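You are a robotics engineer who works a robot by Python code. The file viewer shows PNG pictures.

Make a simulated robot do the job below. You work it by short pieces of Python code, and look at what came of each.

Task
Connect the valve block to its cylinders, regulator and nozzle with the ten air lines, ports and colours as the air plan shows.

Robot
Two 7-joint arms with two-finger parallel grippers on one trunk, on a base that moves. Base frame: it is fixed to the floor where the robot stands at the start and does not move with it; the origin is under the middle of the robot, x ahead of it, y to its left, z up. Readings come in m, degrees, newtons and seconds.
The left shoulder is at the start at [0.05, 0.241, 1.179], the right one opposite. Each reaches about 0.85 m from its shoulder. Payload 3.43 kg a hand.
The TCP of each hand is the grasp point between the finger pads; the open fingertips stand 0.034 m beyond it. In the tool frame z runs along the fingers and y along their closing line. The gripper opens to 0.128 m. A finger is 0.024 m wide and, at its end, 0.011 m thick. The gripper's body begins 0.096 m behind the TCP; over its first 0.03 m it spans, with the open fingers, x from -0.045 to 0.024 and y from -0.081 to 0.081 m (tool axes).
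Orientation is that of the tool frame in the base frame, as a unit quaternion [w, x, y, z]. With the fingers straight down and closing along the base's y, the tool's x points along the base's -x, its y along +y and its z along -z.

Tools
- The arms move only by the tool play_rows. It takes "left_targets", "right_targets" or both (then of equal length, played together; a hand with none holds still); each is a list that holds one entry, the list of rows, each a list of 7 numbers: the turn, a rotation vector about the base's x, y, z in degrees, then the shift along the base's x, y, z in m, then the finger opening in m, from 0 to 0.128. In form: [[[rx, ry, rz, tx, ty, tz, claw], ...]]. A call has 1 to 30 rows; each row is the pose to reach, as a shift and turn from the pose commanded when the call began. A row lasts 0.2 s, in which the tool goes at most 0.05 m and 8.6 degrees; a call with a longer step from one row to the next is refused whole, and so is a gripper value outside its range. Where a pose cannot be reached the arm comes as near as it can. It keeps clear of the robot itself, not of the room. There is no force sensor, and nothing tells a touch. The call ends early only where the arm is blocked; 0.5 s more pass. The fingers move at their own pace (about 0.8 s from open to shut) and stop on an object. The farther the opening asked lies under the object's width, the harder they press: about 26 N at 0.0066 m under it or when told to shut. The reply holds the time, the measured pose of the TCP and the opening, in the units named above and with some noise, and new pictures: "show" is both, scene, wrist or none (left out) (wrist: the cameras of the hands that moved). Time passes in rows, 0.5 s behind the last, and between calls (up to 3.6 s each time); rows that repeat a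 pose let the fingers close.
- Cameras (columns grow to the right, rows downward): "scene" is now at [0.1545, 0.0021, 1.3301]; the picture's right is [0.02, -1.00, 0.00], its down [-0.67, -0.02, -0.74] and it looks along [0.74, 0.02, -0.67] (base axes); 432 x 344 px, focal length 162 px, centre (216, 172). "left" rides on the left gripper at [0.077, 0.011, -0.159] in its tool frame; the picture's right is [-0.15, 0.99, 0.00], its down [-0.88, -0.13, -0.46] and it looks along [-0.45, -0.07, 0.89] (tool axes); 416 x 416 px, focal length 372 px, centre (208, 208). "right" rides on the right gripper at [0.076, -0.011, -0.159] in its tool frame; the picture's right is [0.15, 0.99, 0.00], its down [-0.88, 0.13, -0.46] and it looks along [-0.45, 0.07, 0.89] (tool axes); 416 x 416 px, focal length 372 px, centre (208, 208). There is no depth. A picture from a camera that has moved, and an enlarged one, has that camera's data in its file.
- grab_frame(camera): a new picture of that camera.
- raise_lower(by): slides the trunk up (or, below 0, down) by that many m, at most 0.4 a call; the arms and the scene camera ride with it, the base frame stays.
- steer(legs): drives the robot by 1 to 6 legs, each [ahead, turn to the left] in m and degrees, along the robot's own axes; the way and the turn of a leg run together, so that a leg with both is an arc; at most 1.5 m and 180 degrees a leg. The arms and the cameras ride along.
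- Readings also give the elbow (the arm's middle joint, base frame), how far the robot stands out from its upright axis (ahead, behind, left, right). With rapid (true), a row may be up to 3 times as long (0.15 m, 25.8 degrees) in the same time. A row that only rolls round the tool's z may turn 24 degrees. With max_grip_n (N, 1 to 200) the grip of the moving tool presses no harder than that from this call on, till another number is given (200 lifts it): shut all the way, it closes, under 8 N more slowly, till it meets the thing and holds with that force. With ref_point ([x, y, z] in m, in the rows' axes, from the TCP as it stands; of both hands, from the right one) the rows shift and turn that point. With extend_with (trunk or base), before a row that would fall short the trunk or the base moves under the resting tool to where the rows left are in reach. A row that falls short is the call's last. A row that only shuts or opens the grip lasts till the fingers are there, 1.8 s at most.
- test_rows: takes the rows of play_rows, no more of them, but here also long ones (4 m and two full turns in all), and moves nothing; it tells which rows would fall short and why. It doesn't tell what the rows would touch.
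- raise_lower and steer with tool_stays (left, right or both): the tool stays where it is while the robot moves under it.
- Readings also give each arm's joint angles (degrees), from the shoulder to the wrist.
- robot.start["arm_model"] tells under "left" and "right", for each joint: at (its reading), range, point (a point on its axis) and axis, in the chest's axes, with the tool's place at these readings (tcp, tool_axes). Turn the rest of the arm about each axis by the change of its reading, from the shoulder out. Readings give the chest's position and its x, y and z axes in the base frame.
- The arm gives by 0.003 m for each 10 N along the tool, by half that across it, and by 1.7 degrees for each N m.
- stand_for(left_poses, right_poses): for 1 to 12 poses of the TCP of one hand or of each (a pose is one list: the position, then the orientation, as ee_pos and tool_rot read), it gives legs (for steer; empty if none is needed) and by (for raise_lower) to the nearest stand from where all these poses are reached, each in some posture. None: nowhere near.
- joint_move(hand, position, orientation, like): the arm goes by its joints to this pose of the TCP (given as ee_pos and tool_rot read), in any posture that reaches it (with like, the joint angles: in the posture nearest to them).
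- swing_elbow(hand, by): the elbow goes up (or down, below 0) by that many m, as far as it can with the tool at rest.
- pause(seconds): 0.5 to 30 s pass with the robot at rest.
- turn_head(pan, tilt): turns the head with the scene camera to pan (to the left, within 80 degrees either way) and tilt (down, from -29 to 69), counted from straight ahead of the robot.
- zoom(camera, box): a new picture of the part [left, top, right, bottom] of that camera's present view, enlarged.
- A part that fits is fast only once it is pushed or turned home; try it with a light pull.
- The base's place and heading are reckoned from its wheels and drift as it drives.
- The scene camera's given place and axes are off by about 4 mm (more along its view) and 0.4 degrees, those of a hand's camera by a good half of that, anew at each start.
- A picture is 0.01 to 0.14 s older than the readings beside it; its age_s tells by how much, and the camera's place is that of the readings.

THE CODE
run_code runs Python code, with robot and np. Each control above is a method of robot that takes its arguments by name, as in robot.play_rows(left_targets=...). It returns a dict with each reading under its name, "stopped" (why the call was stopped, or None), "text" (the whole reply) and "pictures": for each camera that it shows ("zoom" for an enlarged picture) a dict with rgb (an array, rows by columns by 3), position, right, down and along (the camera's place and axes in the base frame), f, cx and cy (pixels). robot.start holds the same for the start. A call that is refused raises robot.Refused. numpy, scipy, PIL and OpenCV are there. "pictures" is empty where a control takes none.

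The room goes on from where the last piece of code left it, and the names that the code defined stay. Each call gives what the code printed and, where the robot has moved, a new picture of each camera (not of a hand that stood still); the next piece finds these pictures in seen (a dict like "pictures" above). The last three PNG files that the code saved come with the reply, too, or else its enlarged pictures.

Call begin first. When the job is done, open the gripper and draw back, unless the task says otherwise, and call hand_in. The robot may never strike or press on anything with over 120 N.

Request:
begin()

```text
The code runs in /workdir/runs/start0.
time: 0.0
left_ee_pos: [0.4115, 0.2737, 1.2324]
left_tool_rot: [0.0, -0.001, 1.0, 0.0]
left_gripper_width: 0.1279
left_joint angles: [-28.3, 137.7, 55.2, 88.5, 131.6, -103.4, 37.4]
left_elbow: [0.1749, 0.4357, 1.3831]
right_ee_pos: [0.2942, -0.0803, 1.2306]
right_tool_rot: [0.0, 0.0, 1.0, 0.0]
right_gripper_width: 0.128
right_joint angles: [125.0, 25.3, -72.3, 103.0, 131.1, -110.7, 90.7]
right_elbow: [0.2826, -0.357, 1.3488]
trunk travel left (down, up): [-0.35, 0.051]
robot x, y, heading: [-0.0022, -0.0016, 0.1]
stands out: [0.46, 0.28, 0.511, 0.419]
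chest position: [-0.0003, -0.0016, 1.1791]
chest axes: [[1.0, 0.0, 0.0], [0.0, 1.0, 0.0], [0.0, 0.0, 1.0]]
head pan, tilt: [1.4, 41.9]
at 0 s; pictures: scene, right, left
```

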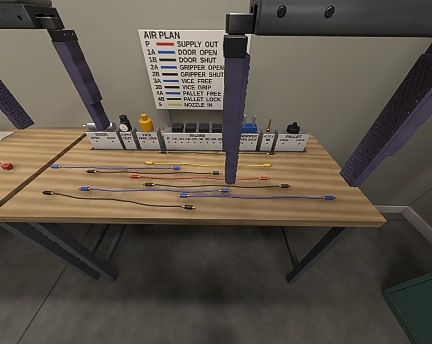

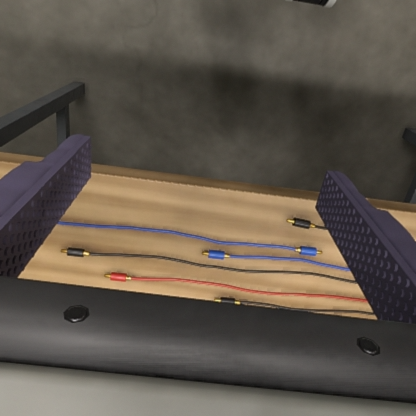

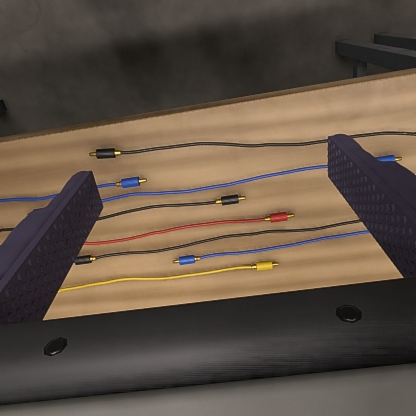

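```python
print(robot.start.keys())
print(robot.start['arm_model'])
a=robot.zoom(camera='scene',box=[130,20,240,120])
b=robot.zoom(camera='scene',box=[80,100,200,170])
c=robot.zoom(camera='scene',box=[190,100,310,170])
print(a['text'])
print({k:v for k,v in a['pictures']['zoom'].items() if k!='rgb'}, a['pictures']['zoom']['rgb'].shape)
```

```text
dict_keys(['stopped', 'text', 'time', 'left_ee_pos', 'left_tool_rot', 'left_gripper_width', 'left_joint angles', 'left_elbow', 'right_ee_pos', 'right_tool_rot', 'right_gripper_width', 'right_joint angles', 'right_elbow', 'trunk travel left (down, up)', 'robot x, y, heading', 'stands out', 'chest position', 'chest axes', 'head pan, tilt', 'pictures', 'arm_model'])
{'left': {'at': [-28.3, 137.75, 55.21, 88.53, 131.61, -103.4, 37.43], 'range': [[-66.0, 170.0], [-23.0, 147.0], [-147.0, 147.0], [2.0, 144.0], [-164.0, 164.0], [-115.0, 115.0], [-172.0, 172.0]], 'point': [[0.05, 0.1768, 0.0], [0.05, 0.2412, 0.0], [0.0826, 0.3037, 0.0606], [0.1741, 0.4374, 0.2063], [0.2549, 0.3945, 0.2416], [0.4126, 0.2741, 0.289], [0.4126, 0.274, 0.234]], 'axis': [[0.0, -1.0, 0.0], [0.8805, 0.0, -0.4741], [-0.3509, -0.6724, -0.6517], [0.5412, 0.4224, -0.7271], [-0.7729, 0.5904, -0.2323], [-0.607, -0.7947, -0.0001], [-0.0005, 0.0003, 1.0]], 'slides': [False, False, False, False, False, False, False], 'tcp': [0.4127, 0.274, 0.053], 'tool_axes': [[-1.0, -0.001, -0.0005], [-0.001, 1.0, -0.0003], [0.0005, -0.0003, -1.0]]}, 'right': {'at': [125.03, 25.29, -72.3, 103.01, 131.06, -110.66, 90.75], 'range': [[-66.0, 170.0], [-23.0, 147.0], [-147.0, 147.0], [2.0, 144.0], [-164.0, 164.0], [-115.0, 115.0], [-172.0, 172.0]], 'point': [[0.05, -0.1767, 0.0], [0.05, -0.2411, 0.0], [0.1189, -0.2809, 0.0483], [0.2827, -0.3564, 0.1705], [0.2967, -0.271, 0.2167], [0.2942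, -0.0802, 0.2888], [0.2942, -0.0801, 0.2338]], 'axis': [[0.0, -1.0, 0.0], [0.574, 0.0, -0.8188], [0.7404, -0.4272, 0.519], [-0.6532, -0.2749, 0.7055], [-0.0121, 0.9354, 0.3533], [0.9999, 0.013, -0.0002], [-0.0002, 0.0004, -1.0]], 'slides': [False, False, False, False, False, False, False], 'tcp': [0.2942, -0.0801, 0.0528], 'tool_axes': [[-1.0, 0.0001, 0.0002], [0.0001, 1.0, 0.0004], [-0.0002, 0.0004, -1.0]]}}
3.44 times; it has an f, cx and cy of its own
{'position': array([0.1545, 0.0021, 1.3301]), 'right': array([ 0.0247, -0.9997,  0.    ]), 'down': array([-0.668 , -0.0165, -0.7439]), 'along': array([ 0.7437,  0.0184, -0.6682]), 'f': 558.3, 'cx': 322.6, 'cy': 522.9, 'age_s': 0.046} (344, 432, 3)
at 0 s; pictures: 002_zoom.png, 003_zoom.png, 004_zoom.png
```

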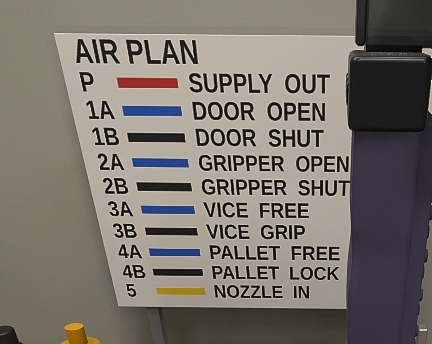

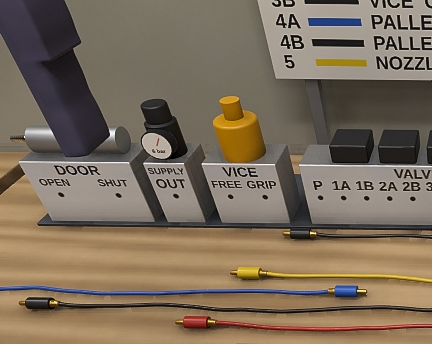

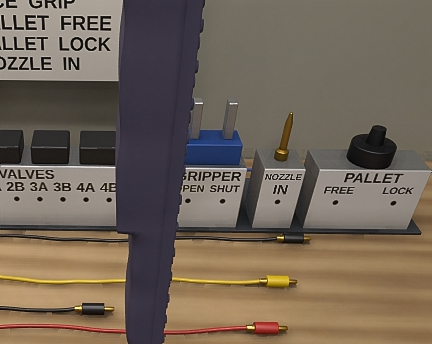

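```python
import numpy as np, cv2, time
from PIL import Image
from scipy.spatial.transform import Rotation as Rot
S={}
def upd(r):
    for k,v in r.items():
        if k not in('pictures','text'): S[k]=v
    return r
upd(robot.start)
def q2R(q): return Rot.from_quat([q[1],q[2],q[3],q[0]])
def R2q(R):
    q=R.as_quat(); return [q[3],q[0],q[1],q[2]]
CMD={h:[np.array(S[h+'_ee_pos'],float),q2R(S[h+'_tool_rot']),0.128] for h in('left','right')}
def mkrows(h,wps,step=0.045,astep=8.0):
    p0,R0,g0=CMD[h]; rows=[]; p,R,g=p0,R0,g0
    for w in wps:
        pn=np.array(w[0],float) if w[0] is not None else p
        Rn=w[1] if w[1] is not None else R
        gn=w[2] if w[2] is not None else g
        st=w[3] if len(w)>3 else step
        d=(Rn*R.inv()).as_rotvec()
        n=max(1,int(np.ceil(np.linalg.norm(pn-p)/st-1e-9)),int(np.ceil(np.degrees(np.linalg.norm(d))/astep-1e-9)))
        for i in range(1,n+1):
            t=i/n
            Ri=Rot.from_rotvec(d*t)*R; pi=p+(pn-p)*t
            rows.append((pi,Ri,gn))
        p,R,g=pn,Rn,gn
    return rows
def relrows(h,rows):
    p0,R0,_=CMD[h]
    return [[*map(float,np.degrees((R*R0.inv()).as_rotvec())),*map(float,p-p0),float(g)] for p,R,g in rows]
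def go(h,wps,show=None,**kw):
    rows=mkrows(h,wps); r=None
    for i in range(0,len(rows),30):
        ch=rows[i:i+30]
        a={h+'_targets':[relrows(h,ch)]}
        if show and i+30>=len(rows): a['show']=show
        r=upd(robot.play_rows(**a,**kw))
        CMD[h]=[ch[-1][0].copy(),ch[-1][1],ch[-1][2]]
        if r['stopped']:
            print('STOPPED',r['stopped']); print(r['text'])
            CMD[h]=[np.array(S[h+'_ee_pos'],float),q2R(S[h+'_tool_rot']),ch[-1][2]]
            return r
    return r
def ray(c,u,v):
    d=np.array(c['along'])+np.array(c['right'])*(u-c['cx'])/c['f']+np.array(c['down'])*(v-c['cy'])/c['f']
    return np.array(c['position'],float),d/np.linalg.norm(d)
def proj(c,P):
    d=np.array(P,float)-np.array(c['position']); z=d@np.array(c['along'])
    return np.stack([c['cx']+c['f']*(d@np.array(c['right']))/z,c['cy']+c['f']*(d@np.array(c['down']))/z],-1)
def onplane(c,u,v,val,ax=2):
    o,d=ray(c,u,v); return o+d*(val-o[ax])/d[ax]
def tri(rays):
    A=np.zeros((3,3));b=np.zeros(3)
    for o,d in rays:
        M=np.eye(3)-np.outer(d,d);A+=M;b+=M@o
    P=np.linalg.solve(A,b)
    return P,[float(np.linalg.norm(np.cross(P-o,d))) for o,d in rays]
def save(im,name,s=1):
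    if s!=1: im=cv2.resize(im,None,fx=s,fy=s,interpolation=cv2.INTER_CUBIC)
    Image.fromarray(im).save(name)
np.set_printoptions(precision=4,suppress=True,linewidth=150)
r=go('right',[([0.33,-0.42,1.23],None,None)])
print(r['text'])
r=go('left',[([0.38,0.48,1.23],None,None)])
print(r['text'])
```

```text
time: 2.1
left_ee_pos: [0.4115, 0.274, 1.2323]
left_tool_rot: [0.0, -0.001, 1.0, 0.0]
left_gripper_width: 0.1279
left_joint angles: [-28.3, 137.7, 55.2, 88.6, 131.6, -103.3, 37.5]
left_elbow: [0.1735, 0.4362, 1.3865]
right_ee_pos: [0.3289, -0.3864, 1.2295]
right_tool_rot: [-0.002, -0.002, 1.0, 0.001]
right_gripper_width: 0.128
right_joint angles: [168.9, 63.3, -133.1, 99.3, 125.3, -115.5, 31.4]
right_elbow: [0.0939, -0.5121, 1.3259]
right hand out of reach, approached as far as the arm can: row 8 (row 8: joint 1, 6 at its end (1 is at the shoulder); short by 0.033 m and 0.0 degrees)
right joints allow a turn about the tool's z of: [140.0, -200.0]
trunk travel left (down, up): [-0.35, 0.051]
robot x, y, heading: [-0.0022, -0.0016, 0.1]
stands out: [0.46, 0.28, 0.512, 0.581]
chest position: [-0.0003, -0.0014, 1.1794]
chest axes: [[1.0, 0.0, 0.0], [0.0, 1.0, -0.0002], [0.0, 0.0002, 1.0]]
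head pan, tilt: [1.4, 41.9]
time: 3.6
left_ee_pos: [0.3818, 0.4812, 1.228]
left_tool_rot: [0.0, -0.001, 1.0, -0.003]
left_gripper_width: 0.1279
left_joint angles: [-8.4, 127.1, 22.4, 77.9, 125.4, -106.6, 3.6]
left_elbow: [0.0967, 0.484, 1.3662]
right_ee_pos: [0.3292, -0.3863, 1.2297]
right_tool_rot: [0.0, -0.001, 1.0, 0.0]
right_gripper_width: 0.128
right_joint angles: [168.9, 63.2, -133.0, 99.4, 125.2, -115.5, 31.5]
right_elbow: [0.0928, -0.5123, 1.326]
left joints allow a turn about the tool's z of: [180.0, -180.0]
trunk travel left (down, up): [-0.35, 0.051]
robot x, y, heading: [-0.0022, -0.0016, 0.1]
stands out: [0.426, 0.28, 0.563, 0.581]
chest position: [-0.0003, -0.0015, 1.1791]
chest axes: [[1.0, 0.0, -0.0001], [0.0, 1.0, -0.0001], [0.0001, 0.0001, 1.0]]
head pan, tilt: [1.4, 41.9]
at 4 s; pictures: scene, right, left
```

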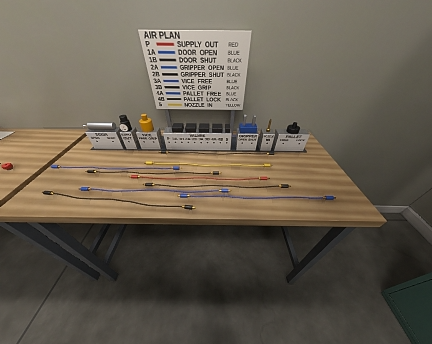

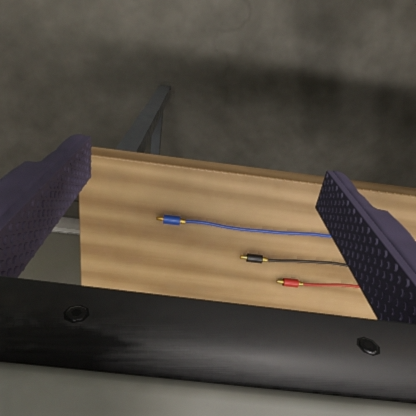

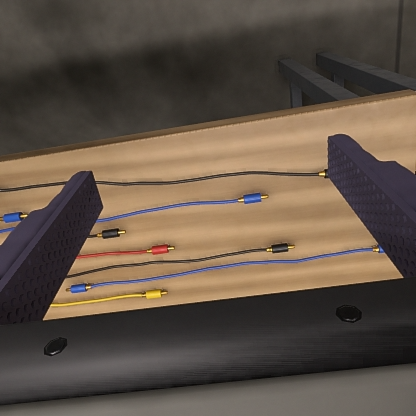

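```python
CMD['right'][0]=np.array(S['right_ee_pos'])
Z0={}
def zm(cam,box):
    return robot.zoom(camera=cam,box=box)['pictures']['zoom']
def mosaic(cam,boxes,ncol,name):
    ps=[zm(cam,b) for b in boxes]
    ims=[p['rgb'] for p in ps]
    rows=[np.hstack(ims[i:i+ncol]) for i in range(0,len(ims),ncol)]
    save(np.vstack(rows),name); return ps
Z0['a']=mosaic('scene',[[30+108*i,130,138+108*i,216] for i in range(3)],3,'a.png')
Z0['b']=mosaic('scene',[[84+76*i,105,160+76*i,165.5] for i in range(3)],3,'b.png')
for p in Z0['a']+Z0['b']: print({k:v for k,v in p.items() if k!='rgb'})
seen0=dict(seen)
```

```text
{'position': array([0.1546, 0.0022, 1.3302]), 'right': array([ 0.0247, -0.9997,  0.0001]), 'down': array([-0.6681, -0.0165, -0.7439]), 'along': array([ 0.7437,  0.0183, -0.6683]), 'f': 649.2, 'cx': 744.0, 'cy': 168.0, 'age_s': 0.032}
{'position': array([0.1546, 0.0022, 1.3302]), 'right': array([ 0.0247, -0.9997,  0.0001]), 'down': array([-0.6681, -0.0165, -0.7439]), 'along': array([ 0.7437,  0.0183, -0.6683]), 'f': 649.2, 'cx': 312.0, 'cy': 168.0, 'age_s': 0.032}
{'position': array([0.1546, 0.0022, 1.3302]), 'right': array([ 0.0247, -0.9997,  0.0001]), 'down': array([-0.6681, -0.0165, -0.7439]), 'along': array([ 0.7437,  0.0183, -0.6683]), 'f': 649.2, 'cx': -120.0, 'cy': 168.0, 'age_s': 0.032}
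{'position': array([0.1546, 0.0022, 1.3302]), 'right': array([ 0.0247, -0.9997,  0.0001]), 'down': array([-0.6681, -0.0165, -0.7439]), 'along': array([ 0.7437,  0.0183, -0.6683]), 'f': 922.6, 'cx': 750.3, 'cy': 380.9, 'age_s': 0.032}
{'position': array([0.1546, 0.0022, 1.3302]), 'right': array([ 0.0247, -0.9997,  0.0001]), 'down': array([-0.6681, -0.0165, -0.7439]), 'along': array([ 0.7437,  0.0183, -0.6683]), 'f': 922.6, 'cx': 318.3, 'cy': 380.9, 'age_s': 0.032}
{'position': array([0.1546, 0.0022, 1.3302]), 'right': array([ 0.0247, -0.9997,  0.0001]), 'down': array([-0.6681, -0.0165, -0.7439]), 'along': array([ 0.7437,  0.0183, -0.6683]), 'f': 922.6, 'cx': -113.7, 'cy': 380.9, 'age_s': 0.032}
at 4 s; pictures: a.png, b.png
```

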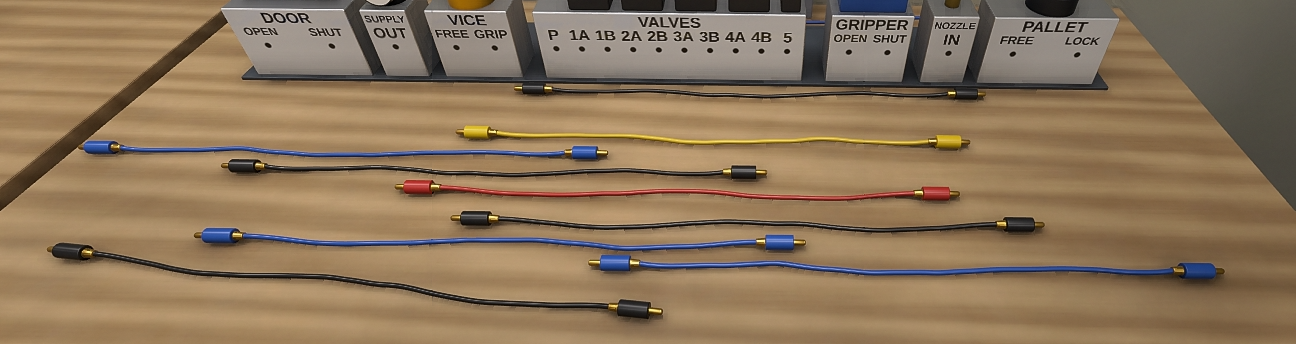

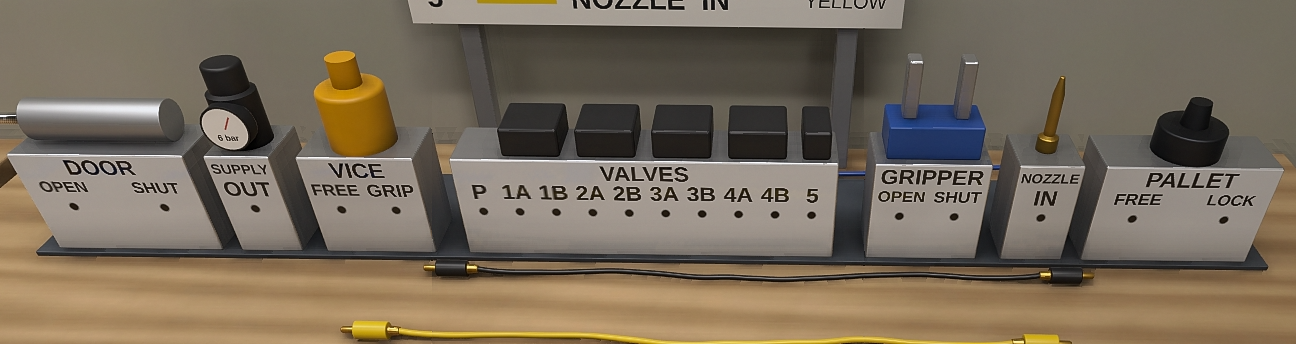

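```python
def mray(ps,u,v,ncol=3):
    i=int(u//432)+ncol*int(v//344); return ray(ps[i],u%432,v%344)
L=seen0['left'];Rr=seen0['right']
for n,a,c,b in [('yl',(476,132),L,(153,294)),('rl',(418,187),L,(160,250)),('bl',(218,236),L,(253,198)),('rr',(936,193),Rr,(290,283)),('br',(1197,270),Rr,(172,219)),('kr',(1019,224),Rr,(255,258))]:
    print(n,tri([mray(Z0['a'],*a),ray(c,*b)]))
```

```text
yl (array([0.7324, 0.3263, 0.8595]), [0.0003813778592797245, 0.0003813778592797719])
rl (array([0.6416, 0.358 , 0.8578]), [0.00015408391508080674, 0.000154083915080886])
bl (array([0.5659, 0.5231, 0.8598]), [0.0006247393278876246, 0.0006247393278873845])
rr (array([ 0.6519, -0.1885,  0.852 ]), [0.00024362142960547304, 0.0002436214296054947])
br (array([ 0.5529, -0.4131,  0.8518]), [0.0010902686059774368, 0.0010902686059772997])
kr (array([ 0.6073, -0.2625,  0.8534]), [0.0006063864881157403, 0.000606386488115929])
at 4 s; pictures: none, as the robot has not moved
```

```python
def mplane(ps,u,v,val,ax=2):
    o,d=mray(ps,u,v); return o+d*(val-o[ax])/d[ax]
for uv in [(58,247),(225,249),(470,253),(832,256),(868,257),(1245,261),(38,253),(1267,267)]:
    print(uv,mplane(Z0['b'],*uv,0.853))
puv={'DO':(74,207),'DS':(165,208),'SUP':(255,208),'VF':(342,210),'VG':(396,210),'P':(484,212),'1A':(520,212),'1B':(556,212),'2A':(593,213),'2B':(629,213),'3A':(665,214),'3B':(702,214),'4A':(738,214),'4B':(775,215),'5':(811,215),'GO':(899,216),'GS':(954,216),'NZ':(1041,218),'PF':(1132,219),'PL':(1223,220)}
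for k,uv in puv.items(): print(k,mplane(Z0['b'],*uv,0.835,0))
ends={'k1':[(533,89),(966,94)],'y':[(476,132),(949,142)],'b1':[(99,147),(585,153)],'k2':[(243,166),(744,173)],'r':[(418,187),(936,193)],'k3':[(474,218),(1019,224)],'b2':[(218,236),(782,242)],'b3':[(614,263),(1197,270)],'k4':[(71,251),(636,308)]}
for k,e in ends.items():
    a,b=[mplane(Z0['a'],*x,0.857) for x in e]; print(k,a,b,np.linalg.norm(a-b))
```

```text
(58, 247) [0.8547 0.6586 0.853 ]
(225, 249) [0.8552 0.503  0.853 ]
(470, 253) [0.8544 0.276  0.853 ]
(832, 256) [ 0.8578 -0.055   0.853 ]
(868, 257) [ 0.857  -0.0877  0.853 ]
(1245, 261) [ 0.8591 -0.4283  0.853 ]
(38, 253) [0.8445 0.6712 0.853 ]
(1267, 267) [ 0.85   -0.4445  0.853 ]
DO [0.835  0.6049 0.9082]
DS [0.835  0.525  0.9084]
SUP [0.835  0.446  0.9096]
VF [0.835  0.3706 0.9087]
VG [0.835  0.3236 0.9095]
P [0.835  0.2477 0.9086]
1A [0.835  0.2165 0.9091]
1B [0.835  0.1855 0.9096]
2A [0.835  0.1537 0.9091]
2B [0.835  0.1228 0.9096]
3A [0.835  0.0919 0.909 ]
3B [0.835  0.0602 0.9095]
4A [0.835  0.0295 0.91  ]
4B [ 0.835  -0.0021  0.9095]
5 [ 0.835  -0.0328  0.91  ]
GO [ 0.835  -0.1076  0.9101]
GS [ 0.835  -0.1541  0.9109]
NZ [ 0.835  -0.2277  0.91  ]
PF [ 0.835  -0.3043  0.9102]
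PL [ 0.835  -0.3806  0.9104]
k1 [0.8237 0.2849 0.857 ] [ 0.8264 -0.2587  0.857 ] 0.5436133255842335
y [0.7361 0.3281 0.857 ] [ 0.7314 -0.2177  0.857 ] 0.5458448286877857
b1 [0.6986 0.7455 0.857 ] [0.7019 0.1937 0.857 ] 0.551759393740014
k2 [0.6709 0.5633 0.857 ] [0.6731 0.015  0.857 ] 0.5483628171538124
r [0.6426 0.3586 0.857 ] [ 0.6471 -0.1866  0.857 ] 0.5452042580768575
k3 [0.5993 0.2844 0.857 ] [ 0.6046 -0.2605  0.857 ] 0.5449522142682197
b2 [0.5691 0.5263 0.857 ] [ 0.575  -0.0243  0.857 ] 0.5505700112898482
b3 [0.5449 0.1338 0.857 ] [ 0.55   -0.4088  0.857 ] 0.5425562289693037
k4 [0.5467 0.6545 0.857 ] [0.4946 0.1056 0.857 ] 0.5514184250899938
at 4 s; pictures: none, as the robot has not moved
```

```python
r=upd(robot.turn_head(pan=0,tilt=69)); c1=r['pictures']['scene']; save(c1['rgb'],'a.png',2)
r=upd(robot.turn_head(pan=45,tilt=50)); c2=r['pictures']['scene']; save(c2['rgb'],'b.png',2)
r=upd(robot.turn_head(pan=0,tilt=42))
print(r['text'])
for uv in [(0,221),(387,222),(313,134)]: print(onplane(seen0['scene'],*uv,0.85))
```

```text
time: 7.9
left_ee_pos: [0.3827, 0.4813, 1.2285]
left_tool_rot: [0.0, -0.001, 1.0, 0.0]
left_gripper_width: 0.1279
left_joint angles: [-8.6, 127.3, 22.5, 77.9, 125.2, -106.5, 3.7]
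left_elbow: [0.0973, 0.4832, 1.3681]
right_ee_pos: [0.3292, -0.3864, 1.2297]
right_tool_rot: [0.0, -0.001, 1.0, 0.0]
right_gripper_width: 0.128
right_joint angles: [168.9, 63.2, -133.0, 99.4, 125.2, -115.5, 31.5]
right_elbow: [0.0928, -0.5123, 1.326]
trunk travel left (down, up): [-0.35, 0.051]
robot x, y, heading: [-0.0022, -0.0016, 0.1]
stands out: [0.427, 0.28, 0.562, 0.581]
chest position: [-0.0003, -0.0016, 1.1791]
chest axes: [[1.0, 0.0, 0.0], [0.0, 1.0, 0.0], [0.0, 0.0, 1.0]]
head pan, tilt: [0.0, 42.0]
[0.4284 0.7248 0.85  ]
[ 0.4564 -0.5544  0.85  ]
[ 1.0438 -0.557   0.85  ]
at 8 s; pictures: scene, a.png, b.png
```

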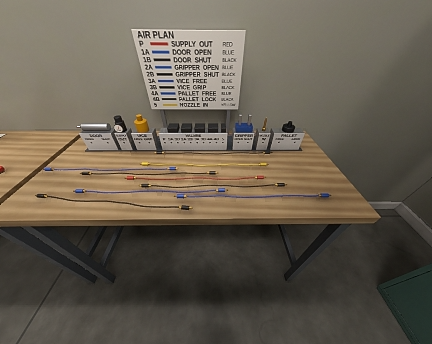

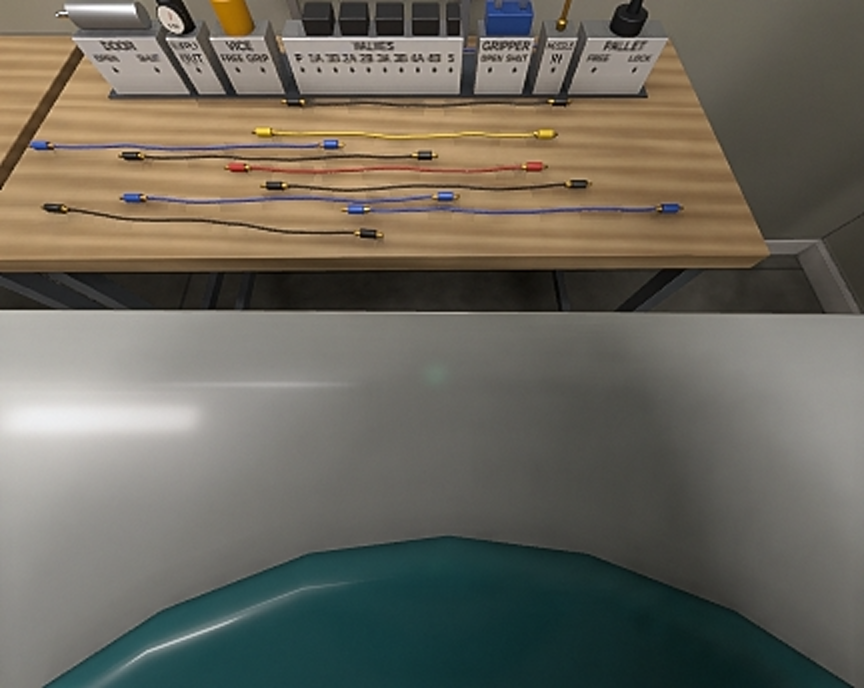

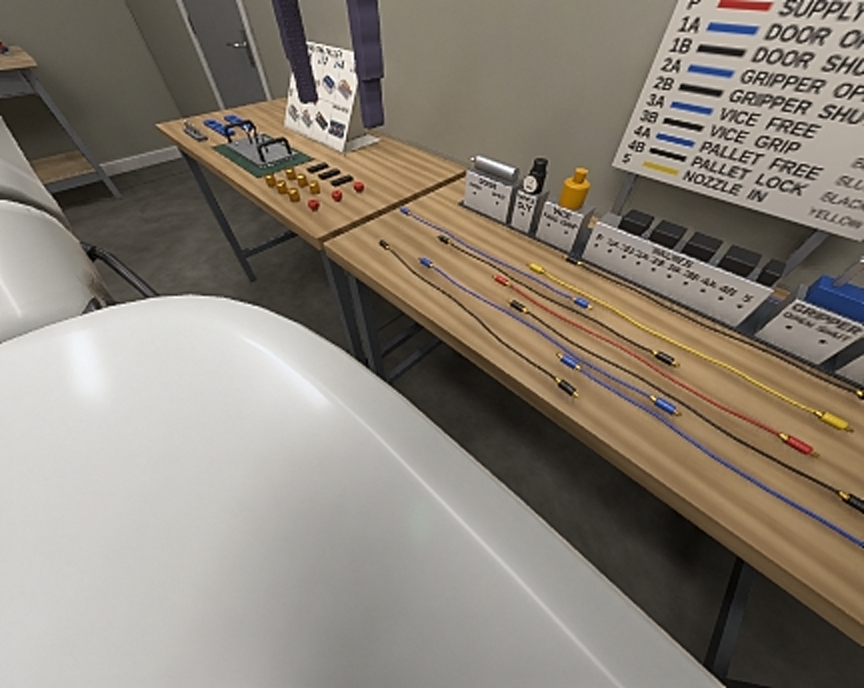

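```python
from scipy.optimize import least_squares
AM=robot.start['arm_model']
def rodr(a,t):
    K=np.array([[0,-a[2],a[1]],[a[2],0,-a[0]],[-a[1],a[0],0]]); return np.eye(3)+np.sin(t)*K+(1-np.cos(t))*K@K
AMn={h:dict(at=np.array(m['at']),pt=np.array(m['point']),ax=np.array([np.array(a)/np.linalg.norm(a) for a in m['axis']]),tcp=np.array(m['tcp']),R=Rot.from_matrix(np.array(m['tool_axes']).T).as_matrix(),rng=np.array(m['range'])) for h,m in AM.items()}
def fk(h,q,full=False):
    m=AMn[h]; R=np.eye(3); t=np.zeros(3); pts=[];axs=[]
    for i in range(7):
        pts.append(R@m['pt'][i]+t); axs.append(R@m['ax'][i])
        Ri=rodr(m['ax'][i],np.radians(q[i]-m['at'][i])); t=R@(m['pt'][i]-Ri@m['pt'][i])+t; R=R@Ri
    p=R@m['tcp']+t
    return (p,R@m['R'],np.array(pts),np.array(axs)) if full else (p,R@m['R'])
for h in('left','right'):
    p,R,pts,_=fk(h,S[h+'_joint angles'],True); print(p+S['chest position'],S[h+'_ee_pos'],np.linalg.norm(pts[3]-pts[1]),np.linalg.norm(pts[5]-pts[3]))
def ik(h,p,R,q0,qpref=None,it=60):
    m=AMn[h]; q=np.array(q0,float); lo,hi=m['rng'][:,0]+2,m['rng'][:,1]-2
    Rm=R.as_matrix()
    for k in range(it):
        pp,RR,pts,axs=fk(h,q,True)
        e=np.r_[p-pp,0.3*Rot.from_matrix(Rm@RR.T).as_rotvec()]
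        J=np.vstack([np.cross(axs,pp-pts).T,0.3*axs.T])
        Ji=J.T@np.linalg.inv(J@J.T+1e-4*np.eye(6))
        dq=Ji@e
        if qpref is not None and k<it-15: dq+=(np.eye(7)-Ji@J)@np.radians(qpref-q)*0.2
        dq=np.degrees(dq); dq*=min(1,20/ (np.abs(dq).max()+1e-9))
        q=np.clip(q+dq,lo,hi)
        if qpref is None and np.linalg.norm(e)<1e-4: break
    return q,np.linalg.norm(e)
RD=q2R([0,0,1,0])
def TR(yaw,tilt):  # fingers lean toward heading yaw by tilt
    return Rot.from_euler('z',yaw,degrees=True)*Rot.from_euler('y',-tilt,degrees=True)*RD
print(TR(0,30).as_matrix())
for t in (20,35,45):
  print(t,robot.stand_for(left_poses=[[0.83,y,0.92,*R2q(TR(0,t))] for y in (0.62,0.3,-0.03)],right_poses=[[0.83,y,0.92,*R2q(TR(0,t))] for y in (0.25,-0.1,-0.39)])['text'])
```

```text
[0.3819 0.4798 1.2286] [0.3827, 0.4813, 1.2285] 0.31057111100753415 0.30064685546847636
[ 0.3277 -0.388   1.2298] [0.3292, -0.3864, 1.2297] 0.31066685231912244 0.3006882019580795
[[-0.866  0.     0.5  ]
 [ 0.     1.     0.   ]
 [-0.5    0.    -0.866]]
20 legs: None
by: None
35 legs: None
by: None
45 legs: None
by: None
at 8 s; pictures: scene
```

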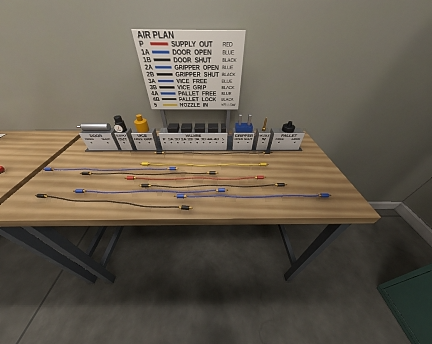

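```python
for t in (20,35,50):
  for y in (0.6,0.24,0.0):
    print(t,y,robot.stand_for(left_poses=[[0.83,y,0.92,*R2q(TR(0,t))]])['text'].replace('\n',' '))
r=go('left',[([0.38,0.48,1.2],TR(150,0),None)])
print(r['text'])
```

```text
20 0.6 legs: [[0.0, 14.0], [0.3092, 0.0], [0.0, -14.0]] by: 0.0
20 0.24 legs: [[0.225, 0.0]] by: 0.0
20 0.0 legs: [[0.0, -33.7], [0.2704, 0.0], [0.0, 33.7]] by: 0.0
35 0.6 legs: [[0.0, 33.7], [0.2704, 0.0], [0.0, -33.7]] by: 0.0
35 0.24 legs: [[0.225, 0.0]] by: 0.0
35 0.0 legs: [[0.225, 0.0]] by: 0.0
50 0.6 legs: [[0.0, 18.4], [0.2372, 0.0], [0.0, -18.4]] by: 0.0
50 0.24 legs: [[0.15, 0.0]] by: 0.0
50 0.0 legs: [[0.0, -26.6], [0.1677, 0.0], [0.0, 26.6]] by: 0.0
time: 12.1
left_ee_pos: [0.3814, 0.4804, 1.1996]
left_tool_rot: [0.001, 0.967, -0.257, -0.001]
left_gripper_width: 0.1279
left_joint angles: [-3.9, 134.3, 5.8, 83.2, 134.0, -95.2, 149.4]
left_elbow: [0.0855, 0.4623, 1.3952]
right_ee_pos: [0.3292, -0.3866, 1.2295]
right_tool_rot: [0.0, -0.001, 1.0, 0.0]
right_gripper_width: 0.128
right_joint angles: [168.9, 63.2, -133.0, 99.5, 125.2, -115.4, 31.5]
right_elbow: [0.0934, -0.5105, 1.3257]
left joints allow a turn about the tool's z of: [330.0, -30.0]
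trunk travel left (down, up): [-0.35, 0.051]
robot x, y, heading: [-0.0022, -0.0016, 0.1]
stands out: [0.467, 0.28, 0.557, 0.582]
chest position: [-0.0007, 0.0007, 1.1782]
chest axes: [[1.0, 0.0, 0.0], [0.0, 1.0, 0.0002], [0.0, -0.0002, 1.0]]
head pan, tilt: [0.0, 42.0]
at 12 s; pictures: scene, left
```

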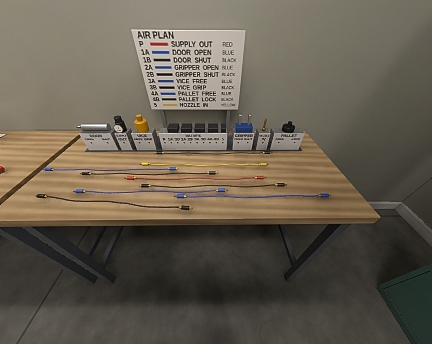

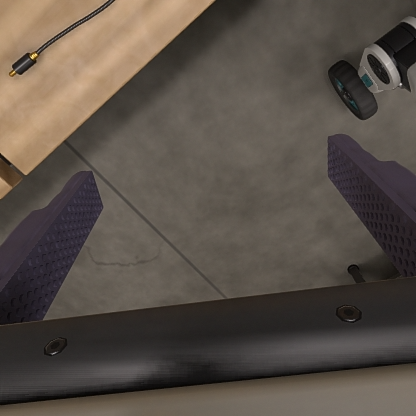

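```python
r=go('left',[([0.33,0.55,1.12],TR(250,25),None)])
print(r['text'])
```

```text
time: 13.9
left_ee_pos: [0.3561, 0.5172, 1.1595]
left_tool_rot: [0.07, 0.979, 0.163, -0.097]
left_gripper_width: 0.1279
left_joint angles: [-14.2, 146.4, -20.1, 73.4, 159.4, -93.5, 172.8]
left_elbow: [0.1296, 0.4156, 1.42]
left hand out of reach, approached as far as the arm can: row 7 (row 7: joint 2, 7 at its end (1 is at the shoulder); short by 0.004 m and 4.0 degrees)
right_ee_pos: [0.3291, -0.3864, 1.2298]
right_tool_rot: [0.0, -0.001, 1.0, 0.0]
right_gripper_width: 0.128
right_joint angles: [168.9, 63.1, -133.0, 99.3, 125.3, -115.6, 31.4]
right_elbow: [0.0928, -0.5122, 1.3248]
left joints allow a turn about the tool's z of: [360.0, 0.0]
trunk travel left (down, up): [-0.35, 0.051]
robot x, y, heading: [-0.0022, -0.0016, 0.1]
stands out: [0.482, 0.28, 0.615, 0.581]
chest position: [0.0007, 0.0003, 1.1772]
chest axes: [[1.0, 0.0, 0.0001], [0.0, 1.0, 0.0001], [-0.0001, -0.0001, 1.0]]
head pan, tilt: [0.0, 42.0]
at 14 s; pictures: scene, left
```

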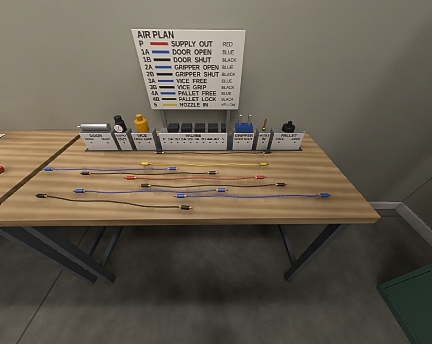

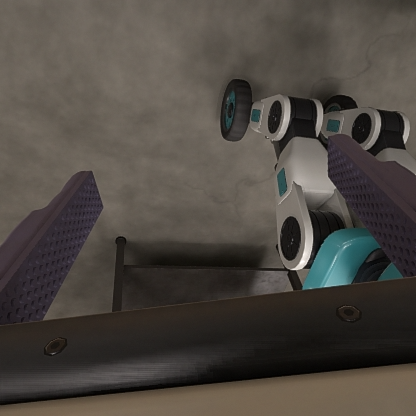

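```python
CMD['left'][:2]=[np.array(S['left_ee_pos']),q2R(S['left_tool_rot'])]
Rv=Rot.from_euler('x',-35,degrees=True)*TR(170,0)
r=go('left',[([0.33,0.5,1.1],Rv,None)])
print(r['text'])
```

```text
time: 15.6
left_ee_pos: [0.3298, 0.4988, 1.0992]
left_tool_rot: [0.301, 0.95, -0.082, 0.025]
left_gripper_width: 0.1279
left_joint angles: [5.2, 118.6, -20.9, 78.7, 153.9, -95.3, 149.5]
left_elbow: [0.0585, 0.5178, 1.3209]
right_ee_pos: [0.3292, -0.3866, 1.2296]
right_tool_rot: [0.0, -0.001, 1.0, 0.001]
right_gripper_width: 0.128
right_joint angles: [168.9, 63.1, -133.0, 99.2, 125.3, -115.6, 31.4]
right_elbow: [0.0928, -0.5122, 1.3248]
left joints allow a turn about the tool's z of: [340.0, -30.0]
trunk travel left (down, up): [-0.35, 0.051]
robot x, y, heading: [-0.0022, -0.0016, 0.1]
stands out: [0.429, 0.28, 0.69, 0.581]
chest position: [0.0008, 0.0002, 1.1772]
chest axes: [[1.0, 0.0, 0.0], [0.0, 1.0, 0.0002], [0.0, -0.0002, 1.0]]
head pan, tilt: [0.0, 42.0]
at 16 s; pictures: scene, left
```

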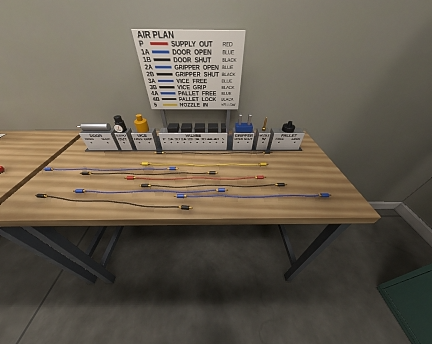

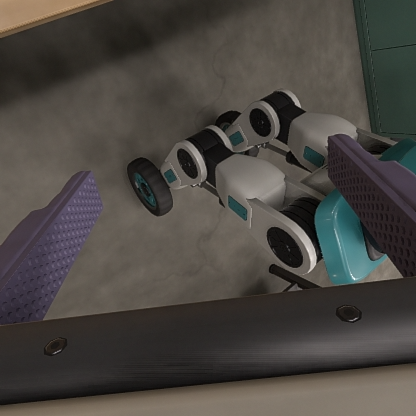

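```python
c=seen['left']
for n,uv,y in [('wheel',(128,168),0.2),('knee',(195,130),0.12),('hip',(330,195),0.1),('hip2',(318,210),0.15),('hipj',(290,245),0.2),('kneej',(188,165),0.2)]:
    print(n,onplane(c,*uv,y,1))
print(onplane(c1,216,156,1.28))
r=go('left',[([0.33,0.5,1.1],Rot.from_euler('x',-65,degrees=True)*TR(170,0),None)])
print(r['text'])
```

```text
wheel [ 0.0398  0.2    -0.0056]
knee [0.1682 0.12   0.4091]
hip [0.0464 0.1    0.7936]
hip2 [0.0453 0.15   0.8064]
hipj [-0.0158  0.2     0.7658]
kneej [0.1151 0.2    0.4647]
[ 0.1346 -0.      1.28  ]
time: 16.9
left_ee_pos: [0.3296, 0.4995, 1.0999]
left_tool_rot: [0.538, 0.839, -0.073, 0.046]
left_gripper_width: 0.1279
left_joint angles: [-13.0, 100.4, -0.8, 59.4, 165.1, -114.2, 149.9]
left_elbow: [0.0813, 0.5465, 1.2272]
right_ee_pos: [0.3291, -0.3863, 1.2299]
right_tool_rot: [0.0, -0.001, 1.0, 0.0]
right_gripper_width: 0.128
right_joint angles: [169.0, 62.9, -132.9, 99.0, 125.4, -115.7, 31.4]
right_elbow: [0.0928, -0.5122, 1.3248]
left joints allow a turn about the tool's z of: [320.0, -20.0]
trunk travel left (down, up): [-0.35, 0.051]
robot x, y, heading: [-0.0022, -0.0016, 0.1]
stands out: [0.428, 0.28, 0.764, 0.581]
chest position: [0.0005, 0.0003, 1.177]
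chest axes: [[1.0, 0.0, 0.0001], [0.0, 1.0, 0.0], [-0.0001, 0.0, 1.0]]
head pan, tilt: [0.0, 42.0]
at 17 s; pictures: scene, left
```

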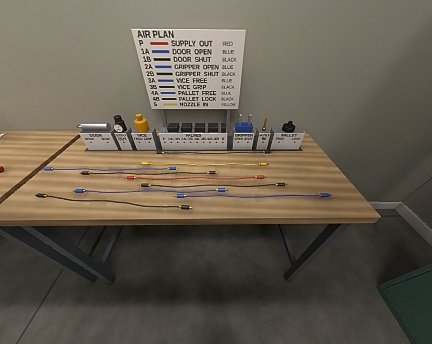

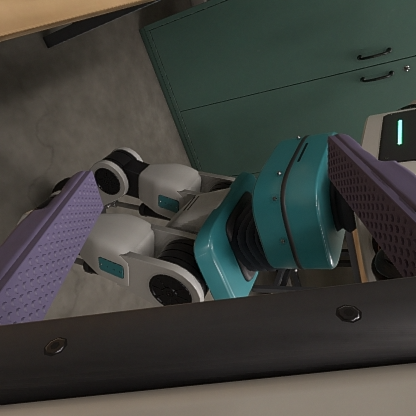

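```python
c=seen['left']; print(onplane(c,300,136,0.0,1),onplane(c,262,170,0.1,1),onplane(c,385,112,0.0,1))
print(onplane(c,60,10,0.85))
def ikm(h,p,R,q0,it=50):
    m=AMn[h]; q=np.array(q0,float); lo,hi=m['rng'][:,0],m['rng'][:,1]
    Rm=R.as_matrix()
    for k in range(it):
        pp,RR,pts,axs=fk(h,q,True)
        e=np.r_[p-pp,0.3*Rot.from_matrix(Rm@RR.T).as_rotvec()]
        J=np.vstack([np.cross(axs,pp-pts).T,0.3*axs.T])
        Ji=J.T@np.linalg.inv(J@J.T+1e-4*np.eye(6))
        dq=np.degrees(Ji@e)
        if k<it-8:
            g=np.exp(-(q-lo)/20)-np.exp(-(hi-q)/20)
            dq+=(np.eye(7)-Ji@J)@g*15
        dq*=min(1,25/(np.abs(dq).max()+1e-9))
        q=np.clip(q+dq,lo,hi)
    return q,np.linalg.norm(e),min((q-lo).min(),(hi-q).min())
seeds={'left':[[30,50,0,60,0,60,0],[30,50,-60,60,0,60,0],[30,50,0,60,150,-60,0],[20,100,0,70,130,-90,0]],}
seeds['right']=seeds['left']
for h in('left','right'):
    print(h,fk(h,[0,0,0,2,0,0,0],True)[2][[1,3,5]],fk(h,[0,0,0,2,0,0,0])[1])
ch=np.array([0.25,0.11,1.179])
for h,poses in [('left',[([0.82,0.62,0.925],TR(0,30)),([0.82,0.3,0.925],TR(0,30)),([0.82,0.03,0.925],TR(0,30)),([0.82,0.27,0.885],TR(90,30)),([0.55,0.12,0.885],TR(90,30)),([0.55,0.63,0.885],TR(90,30)),([0.7,0.73,0.885],TR(90,30))]),('right',[([0.82,-0.39,0.925],TR(0,30)),([0.82,0.25,0.925],TR(0,30)),([0.55,-0.39,0.885],TR(-90,30)),([0.5,0.12,0.885],TR(-90,30)),([0.7,0.21,0.885],TR(-90,30))])]:
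    for p,R in poses:
        res=[]
        rng=np.random.default_rng(0)
        for s in range(8):
            q0=rng.uniform(AMn[h]['rng'][:,0],AMn[h]['rng'][:,1])*0.6
            q,e,mg=ikm(h,np.array(p)-ch,R,q0)
            if e<1e-3: res.append((round(mg),np.round(q).astype(int).tolist()))
        res.sort(reverse=True); print(h,p,res[:3])
```

```text
[0.1709 0.     1.0017] [0.1592 0.1    0.9564] [0.1875 0.     1.1418]
[0.4616 0.2717 0.85  ]
left [[ 0.05    0.2412  0.    ]
 [ 0.0701  0.2412 -0.3099]
 [ 0.0605  0.2413 -0.6104]] [[-0.9994 -0.      0.0349]
 [-0.      1.     -0.    ]
 [-0.0349 -0.     -0.9994]]
right [[ 0.05   -0.2411  0.    ]
 [ 0.0699 -0.2411 -0.31  ]
 [ 0.0605 -0.2411 -0.6106]] [[-0.9994  0.0001  0.0349]
 [ 0.0001  1.     -0.0001]
 [-0.0349 -0.0001 -0.9994]]
left [0.82, 0.62, 0.925] [(38, [34, 58, -15, 82, 59, -77, 1]), (21, [103, -2, 116, 82, -74, -63, -88]), (16, [86, -7, 94, 82, -57, -79, -80])]
left [0.82, 0.3, 0.925] [(40, [85, 44, -93, 104, -122, 71, -114]), (16, [43, 26, -36, 104, 29, -99, 38]), (10, [36, 13, -20, 104, 14, -105, 23])]
left [0.82, 0.03, 0.925] [(19, [92, -4, -102, 72, -115, 73, -97]), (19, [91, -4, -101, 72, -116, 74, -98]), (18, [71, -5, -73, 72, 37, -90, 69])]
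left [0.82, 0.27, 0.885] [(19, [90, 3, -112, 53, -96, 96, -41])]
left [0.55, 0.12, 0.885] [(11, [98, -12, -113, 96, -76, 94, 13]), (6, [94, -10, -109, 96, 99, -99, -166])]
left [0.55, 0.63, 0.885] [(18, [41, 93, -61, 126, -125, 91, -51]), (14, [-32, 79, 18, 126, 49, -101, 122]), (12, [24, -11, 45, 126, -46, -103, 20])]
left [0.7, 0.73, 0.885] [(30, [75, 73, -86, 82, -123, 85, -76]), (22, [43, 7, 43, 82, -45, -93, 34]), (15, [76, -8, 88, 82, -85, -59, 18])]
right [0.82, -0.39, 0.925] [(37, [34, 57, -16, 84, 58, -78, 3]), (19, [103, -4, 116, 84, -74, -62, -88]), (15, [86, -8, 94, 84, -57, -79, -80])]
right [0.82, 0.25, 0.925] [(7, [89, -16, -99, 57, -115, 74, -101]), (7, [89, -16, -99, 57, -116, 74, -101]), (7, [76, -16, -79, 57, 42, -85, 71])]
right [0.55, -0.39, 0.885] [(15, [47, 91, -67, 129, -125, 94, -48]), (15, [-25, 85, 8, 129, 52, -98, 129]), (10, [21, -13, 41, 129, -47, -105, 22])]
right [0.5, 0.12, 0.885] [(8, [93, -15, -108, 98, 101, -99, -158]), (8, [93, -15, -108, 98, 101, -99, -158])]
right [0.7, 0.21, 0.885] []
at 17 s; pictures: none, as the robot has not moved
```

```python
def sync(h): CMD[h][:2]=[np.array(S[h+'_ee_pos'],float),q2R(S[h+'_tool_rot'])]
def jm(h,p,R,like=None):
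    kw={} if like is None else {'like':[float(x) for x in like]}
    r=upd(robot.joint_move(hand=h,position=[float(x) for x in p],orientation=[float(x) for x in R2q(R)],**kw))
    CMD[h][:2]=[np.array(p,float),R]
    if r['stopped']: print('STOPPED',r['stopped']); sync(h)
    return r
r=go('left',[([0.38,0.45,1.12],TR(100,0),None),([0.42,0.4,1.08],TR(0,20),None)])
ch=np.array(S['chest position'])
q,e,mg=ikm('right',np.array([0.42,-0.4,1.08])-ch,TR(0,20),[20,80,-10,100,90,-90,0]);print(q,e,mg)
r=jm('right',[0.42,-0.4,1.08],TR(0,20),q)
print(r['text'])
```

```text
[ 76.0366  82.3522 -49.909  117.1241  89.0888 -97.5974  33.1842] 2.234278474255974e-16 17.402563366469295
time: 26.1
left_ee_pos: [0.4195, 0.4005, 1.0805]
left_tool_rot: [0.174, -0.001, 0.985, 0.003]
left_gripper_width: 0.1279
left_joint angles: [-5.3, 104.3, 21.1, 117.4, 99.0, -79.8, 32.3]
left_elbow: [0.0762, 0.5397, 1.2572]
right_ee_pos: [0.4209, -0.3995, 1.0811]
right_tool_rot: [0.173, 0.0, 0.985, 0.002]
right_gripper_width: 0.128
right_joint angles: [82.5, 83.0, -57.0, 116.9, 89.9, -96.3, 33.0]
right_elbow: [0.104, -0.5453, 1.1813]
trunk travel left (down, up): [-0.351, 0.05]
robot x, y, heading: [-0.0022, -0.0016, 0.1]
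stands out: [0.443, 0.28, 0.609, 0.611]
chest position: [0.0009, -0.0004, 1.1784]
chest axes: [[1.0, 0.0, -0.0004], [0.0, 1.0, 0.0001], [0.0004, -0.0001, 1.0]]
head pan, tilt: [0.0, 42.0]
at 26 s; pictures: scene, right, left
```

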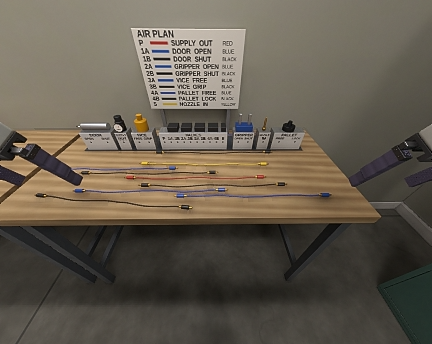

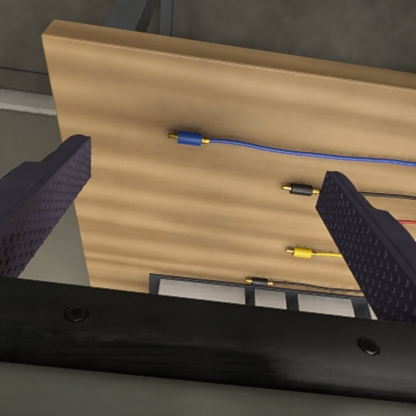

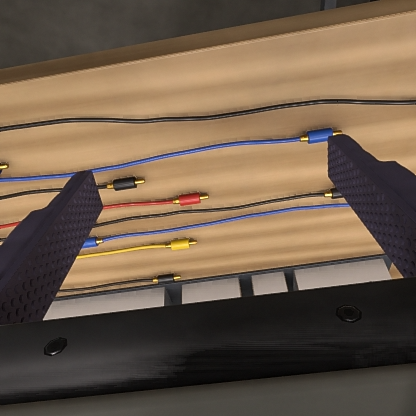

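```python
far=mosaic('scene',[[120,15,260,126.5]],1,'a.png')
r=upd(robot.steer(legs=[[0.24,0]])); print(r['text'])
sync('left');sync('right')
r=upd(robot.raise_lower(by=0.045)); sync('left');sync('right')
r=upd(robot.turn_head(pan=0,tilt=45))
Z1=mosaic('scene',[[10+130*i,120,140+130*i,223.5] for i in range(3)],3,'b.png')
```

```text
time: 28.2
left_ee_pos: [0.6634, 0.3971, 1.0794]
left_tool_rot: [0.174, 0.002, 0.985, 0.001]
left_gripper_width: 0.1279
left_joint angles: [-5.5, 104.2, 21.0, 117.5, 98.8, -79.6, 32.4]
left_elbow: [0.3223, 0.5371, 1.2594]
right_ee_pos: [0.6606, -0.4014, 1.0796]
right_tool_rot: [0.173, 0.001, 0.985, 0.002]
right_gripper_width: 0.128
right_joint angles: [82.3, 83.1, -57.2, 117.0, 89.8, -95.9, 33.0]
right_elbow: [0.3424, -0.5459, 1.1824]
trunk travel left (down, up): [-0.351, 0.05]
robot x, y, heading: [0.2399, 0.0008, -0.2]
stands out: [0.443, 0.28, 0.609, 0.61]
chest position: [0.243, -0.0005, 1.1799]
chest axes: [[1.0, -0.0034, -0.0003], [0.0034, 1.0, 0.0], [0.0003, 0.0, 1.0]]
head pan, tilt: [0.0, 42.0]
at 30 s; pictures: scene, right, left, a.png, b.png
```

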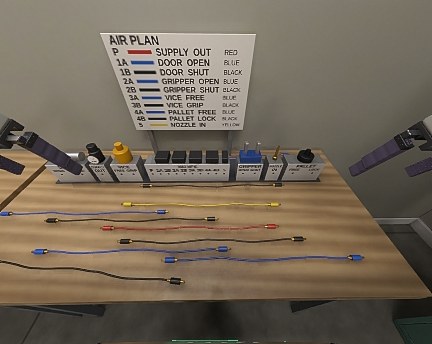

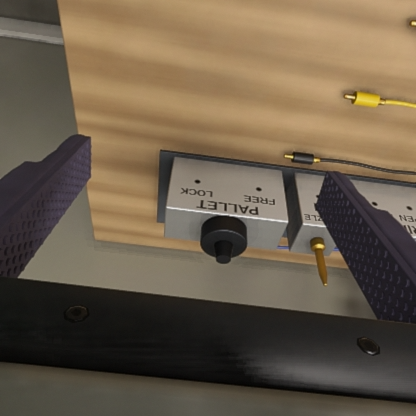

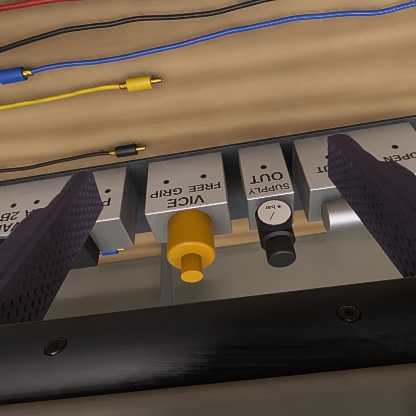

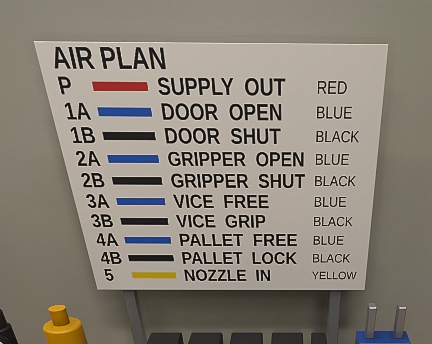

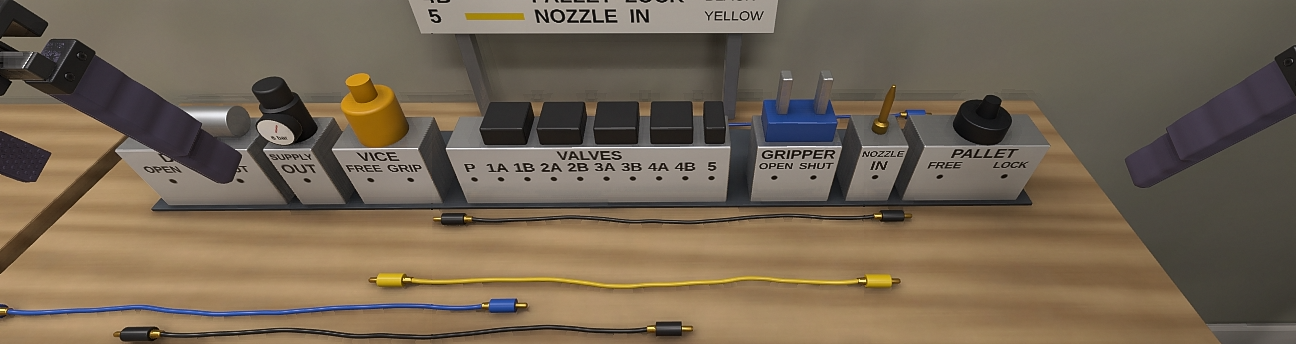

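```python
print('plugR',mplane(Z1,917,113,0.857),'plugL',onplane(seen['left'],110,252,0.857))
print('post',mplane(Z1,731,113,0.85),'table back',mplane(Z1,950,101,0.85))
for n,a,b in [('boardBR',(364,290),(773,32)),('boardBL',(96,290),(416,32))]:
    print(n,tri([ray(far[0],*a),mray(Z1,*b)]))
print('boardTR',tri([ray(far[0],388,44),ray(seen['scene'],255,34)]))
for n,a,b in [('nozzle',(1062,76),(893,85)),('palletTop',(1200,100),(991,98)),('grip',(969,57),(825,72)),('vice',(340,57),(358,80)),('reg',(223,62),(266,84)),('palFR',(1283,168),(1049,145)),('palBR',(1250,139),(1023,116)),('PL',(1223,220),(1003,176)),('P',(484,212),(474,179)),('5',(811,215),(711,178))]:
    print(n,tri([mray(Z0['b'],*a),mray(Z1,*b)]))
print(S['chest position'],S['robot x, y, heading'])
```

```text
plugR [ 1.0335 -0.3537  0.857 ] plugL [1.0301 0.1911 0.857 ]
post [ 1.0432 -0.0739  0.85  ] table back [ 1.072  -0.4196  0.85  ]
boardBR (array([ 1.0253, -0.1182,  0.9992]), [0.0005720189735929493, 0.0005720189735930314])
boardBL (array([1.0255, 0.3478, 0.9996]), [0.0009956360498082624, 0.0009956360498083133])
boardTR (array([ 1.0199, -0.1185,  1.3188]), [0.0009358352850091378, 0.000935835285009078])
nozzle (array([ 0.8924, -0.2362,  1.01  ]), [0.00031456692414443585, 0.0003145669241445424])
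palletTop (array([ 0.8961, -0.3566,  0.9888]), [0.00017991816204795922, 0.00017991816204770655])
grip (array([ 0.9019, -0.1596,  1.0211]), [0.00018756417246495416, 0.00018756417246502223])
vice (array([0.8888, 0.3578, 1.021 ]), [0.000254477687547295, 0.0002544776875473228])
reg (array([0.8819, 0.454 , 1.0198]), [0.0013631058525678005, 0.0013631058525679603])
palFR (array([ 0.8647, -0.4301,  0.9438]), [0.00023537096702562897, 0.00023537096702577374])
palBR (array([ 0.9204, -0.4247,  0.942 ]), [0.0008220647854947199, 0.0008220647854945115])
PL (array([ 0.8643, -0.3973,  0.8925]), [0.00025919583388792745, 0.00025919583388788934])
P (array([0.8615, 0.2575, 0.8924]), [0.0002846749708151442, 0.000284674970815069])
5 (array([ 0.8604, -0.0344,  0.8943]), [0.00035759146758018837, 0.0003575914675801631])
[0.2426, -0.0002, 1.2204] [0.2404, 0.0008, -0.2]
at 30 s; pictures: none, as the robot has not moved
```

```python
PORT={k:mplane(Z0['b'],*uv,0.861,0) for k,uv in puv.items()}
for k in PORT: PORT[k][2]=0.893
print({k:round(v[1],4) for k,v in PORT.items()})
def grab(h):
    r=robot.grab_frame(camera=h); c=r['pictures'][h]
    return c,r
r=go('right',[([0.76,-0.2,0.97],TR(0,30),None)])
c,r=grab('right'); print(r.keys(), r['text'])
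print({k:v for k,v in c.items() if k!='rgb'}, S['right_ee_pos'],S['right_tool_rot'])
z=zm('right',[130,130,290,290]); save(z['rgb'],'a.png',2)
r=go('left',[([0.76,0.2,0.97],TR(0,30),None)])
z=zm('left',[130,130,290,290]); save(z['rgb'],'b.png',2)
```

```text
{'DO': np.float64(0.6279), 'DS': np.float64(0.545), 'SUP': np.float64(0.4629), 'VF': np.float64(0.3847), 'VG': np.float64(0.3359), 'P': np.float64(0.2571), '1A': np.float64(0.2247), '1B': np.float64(0.1925), '2A': np.float64(0.1595), '2B': np.float64(0.1274), '3A': np.float64(0.0954), '3B': np.float64(0.0624), '4A': np.float64(0.0305), '4B': np.float64(-0.0023), '5': np.float64(-0.0341), 'GO': np.float64(-0.1118), 'GS': np.float64(-0.16), 'NZ': np.float64(-0.2365), 'PF': np.float64(-0.316), 'PL': np.float64(-0.3952)}
dict_keys(['stopped', 'text', 'taken', 'pictures']) taken
{'position': array([ 0.6127, -0.2115,  1.0704]), 'right': array([-0.1255,  0.9893, -0.0746]), 'down': array([0.5356, 0.1309, 0.8343]), 'along': array([ 0.8352,  0.0647, -0.5463]), 'f': 371.9, 'cx': 208.0, 'cy': 208.0, 'age_s': 0.022} [0.7592, -0.199, 0.973] [0.259, 0.0, 0.966, 0.0]
at 34 s; pictures: scene, right, left, a.png, b.png
```

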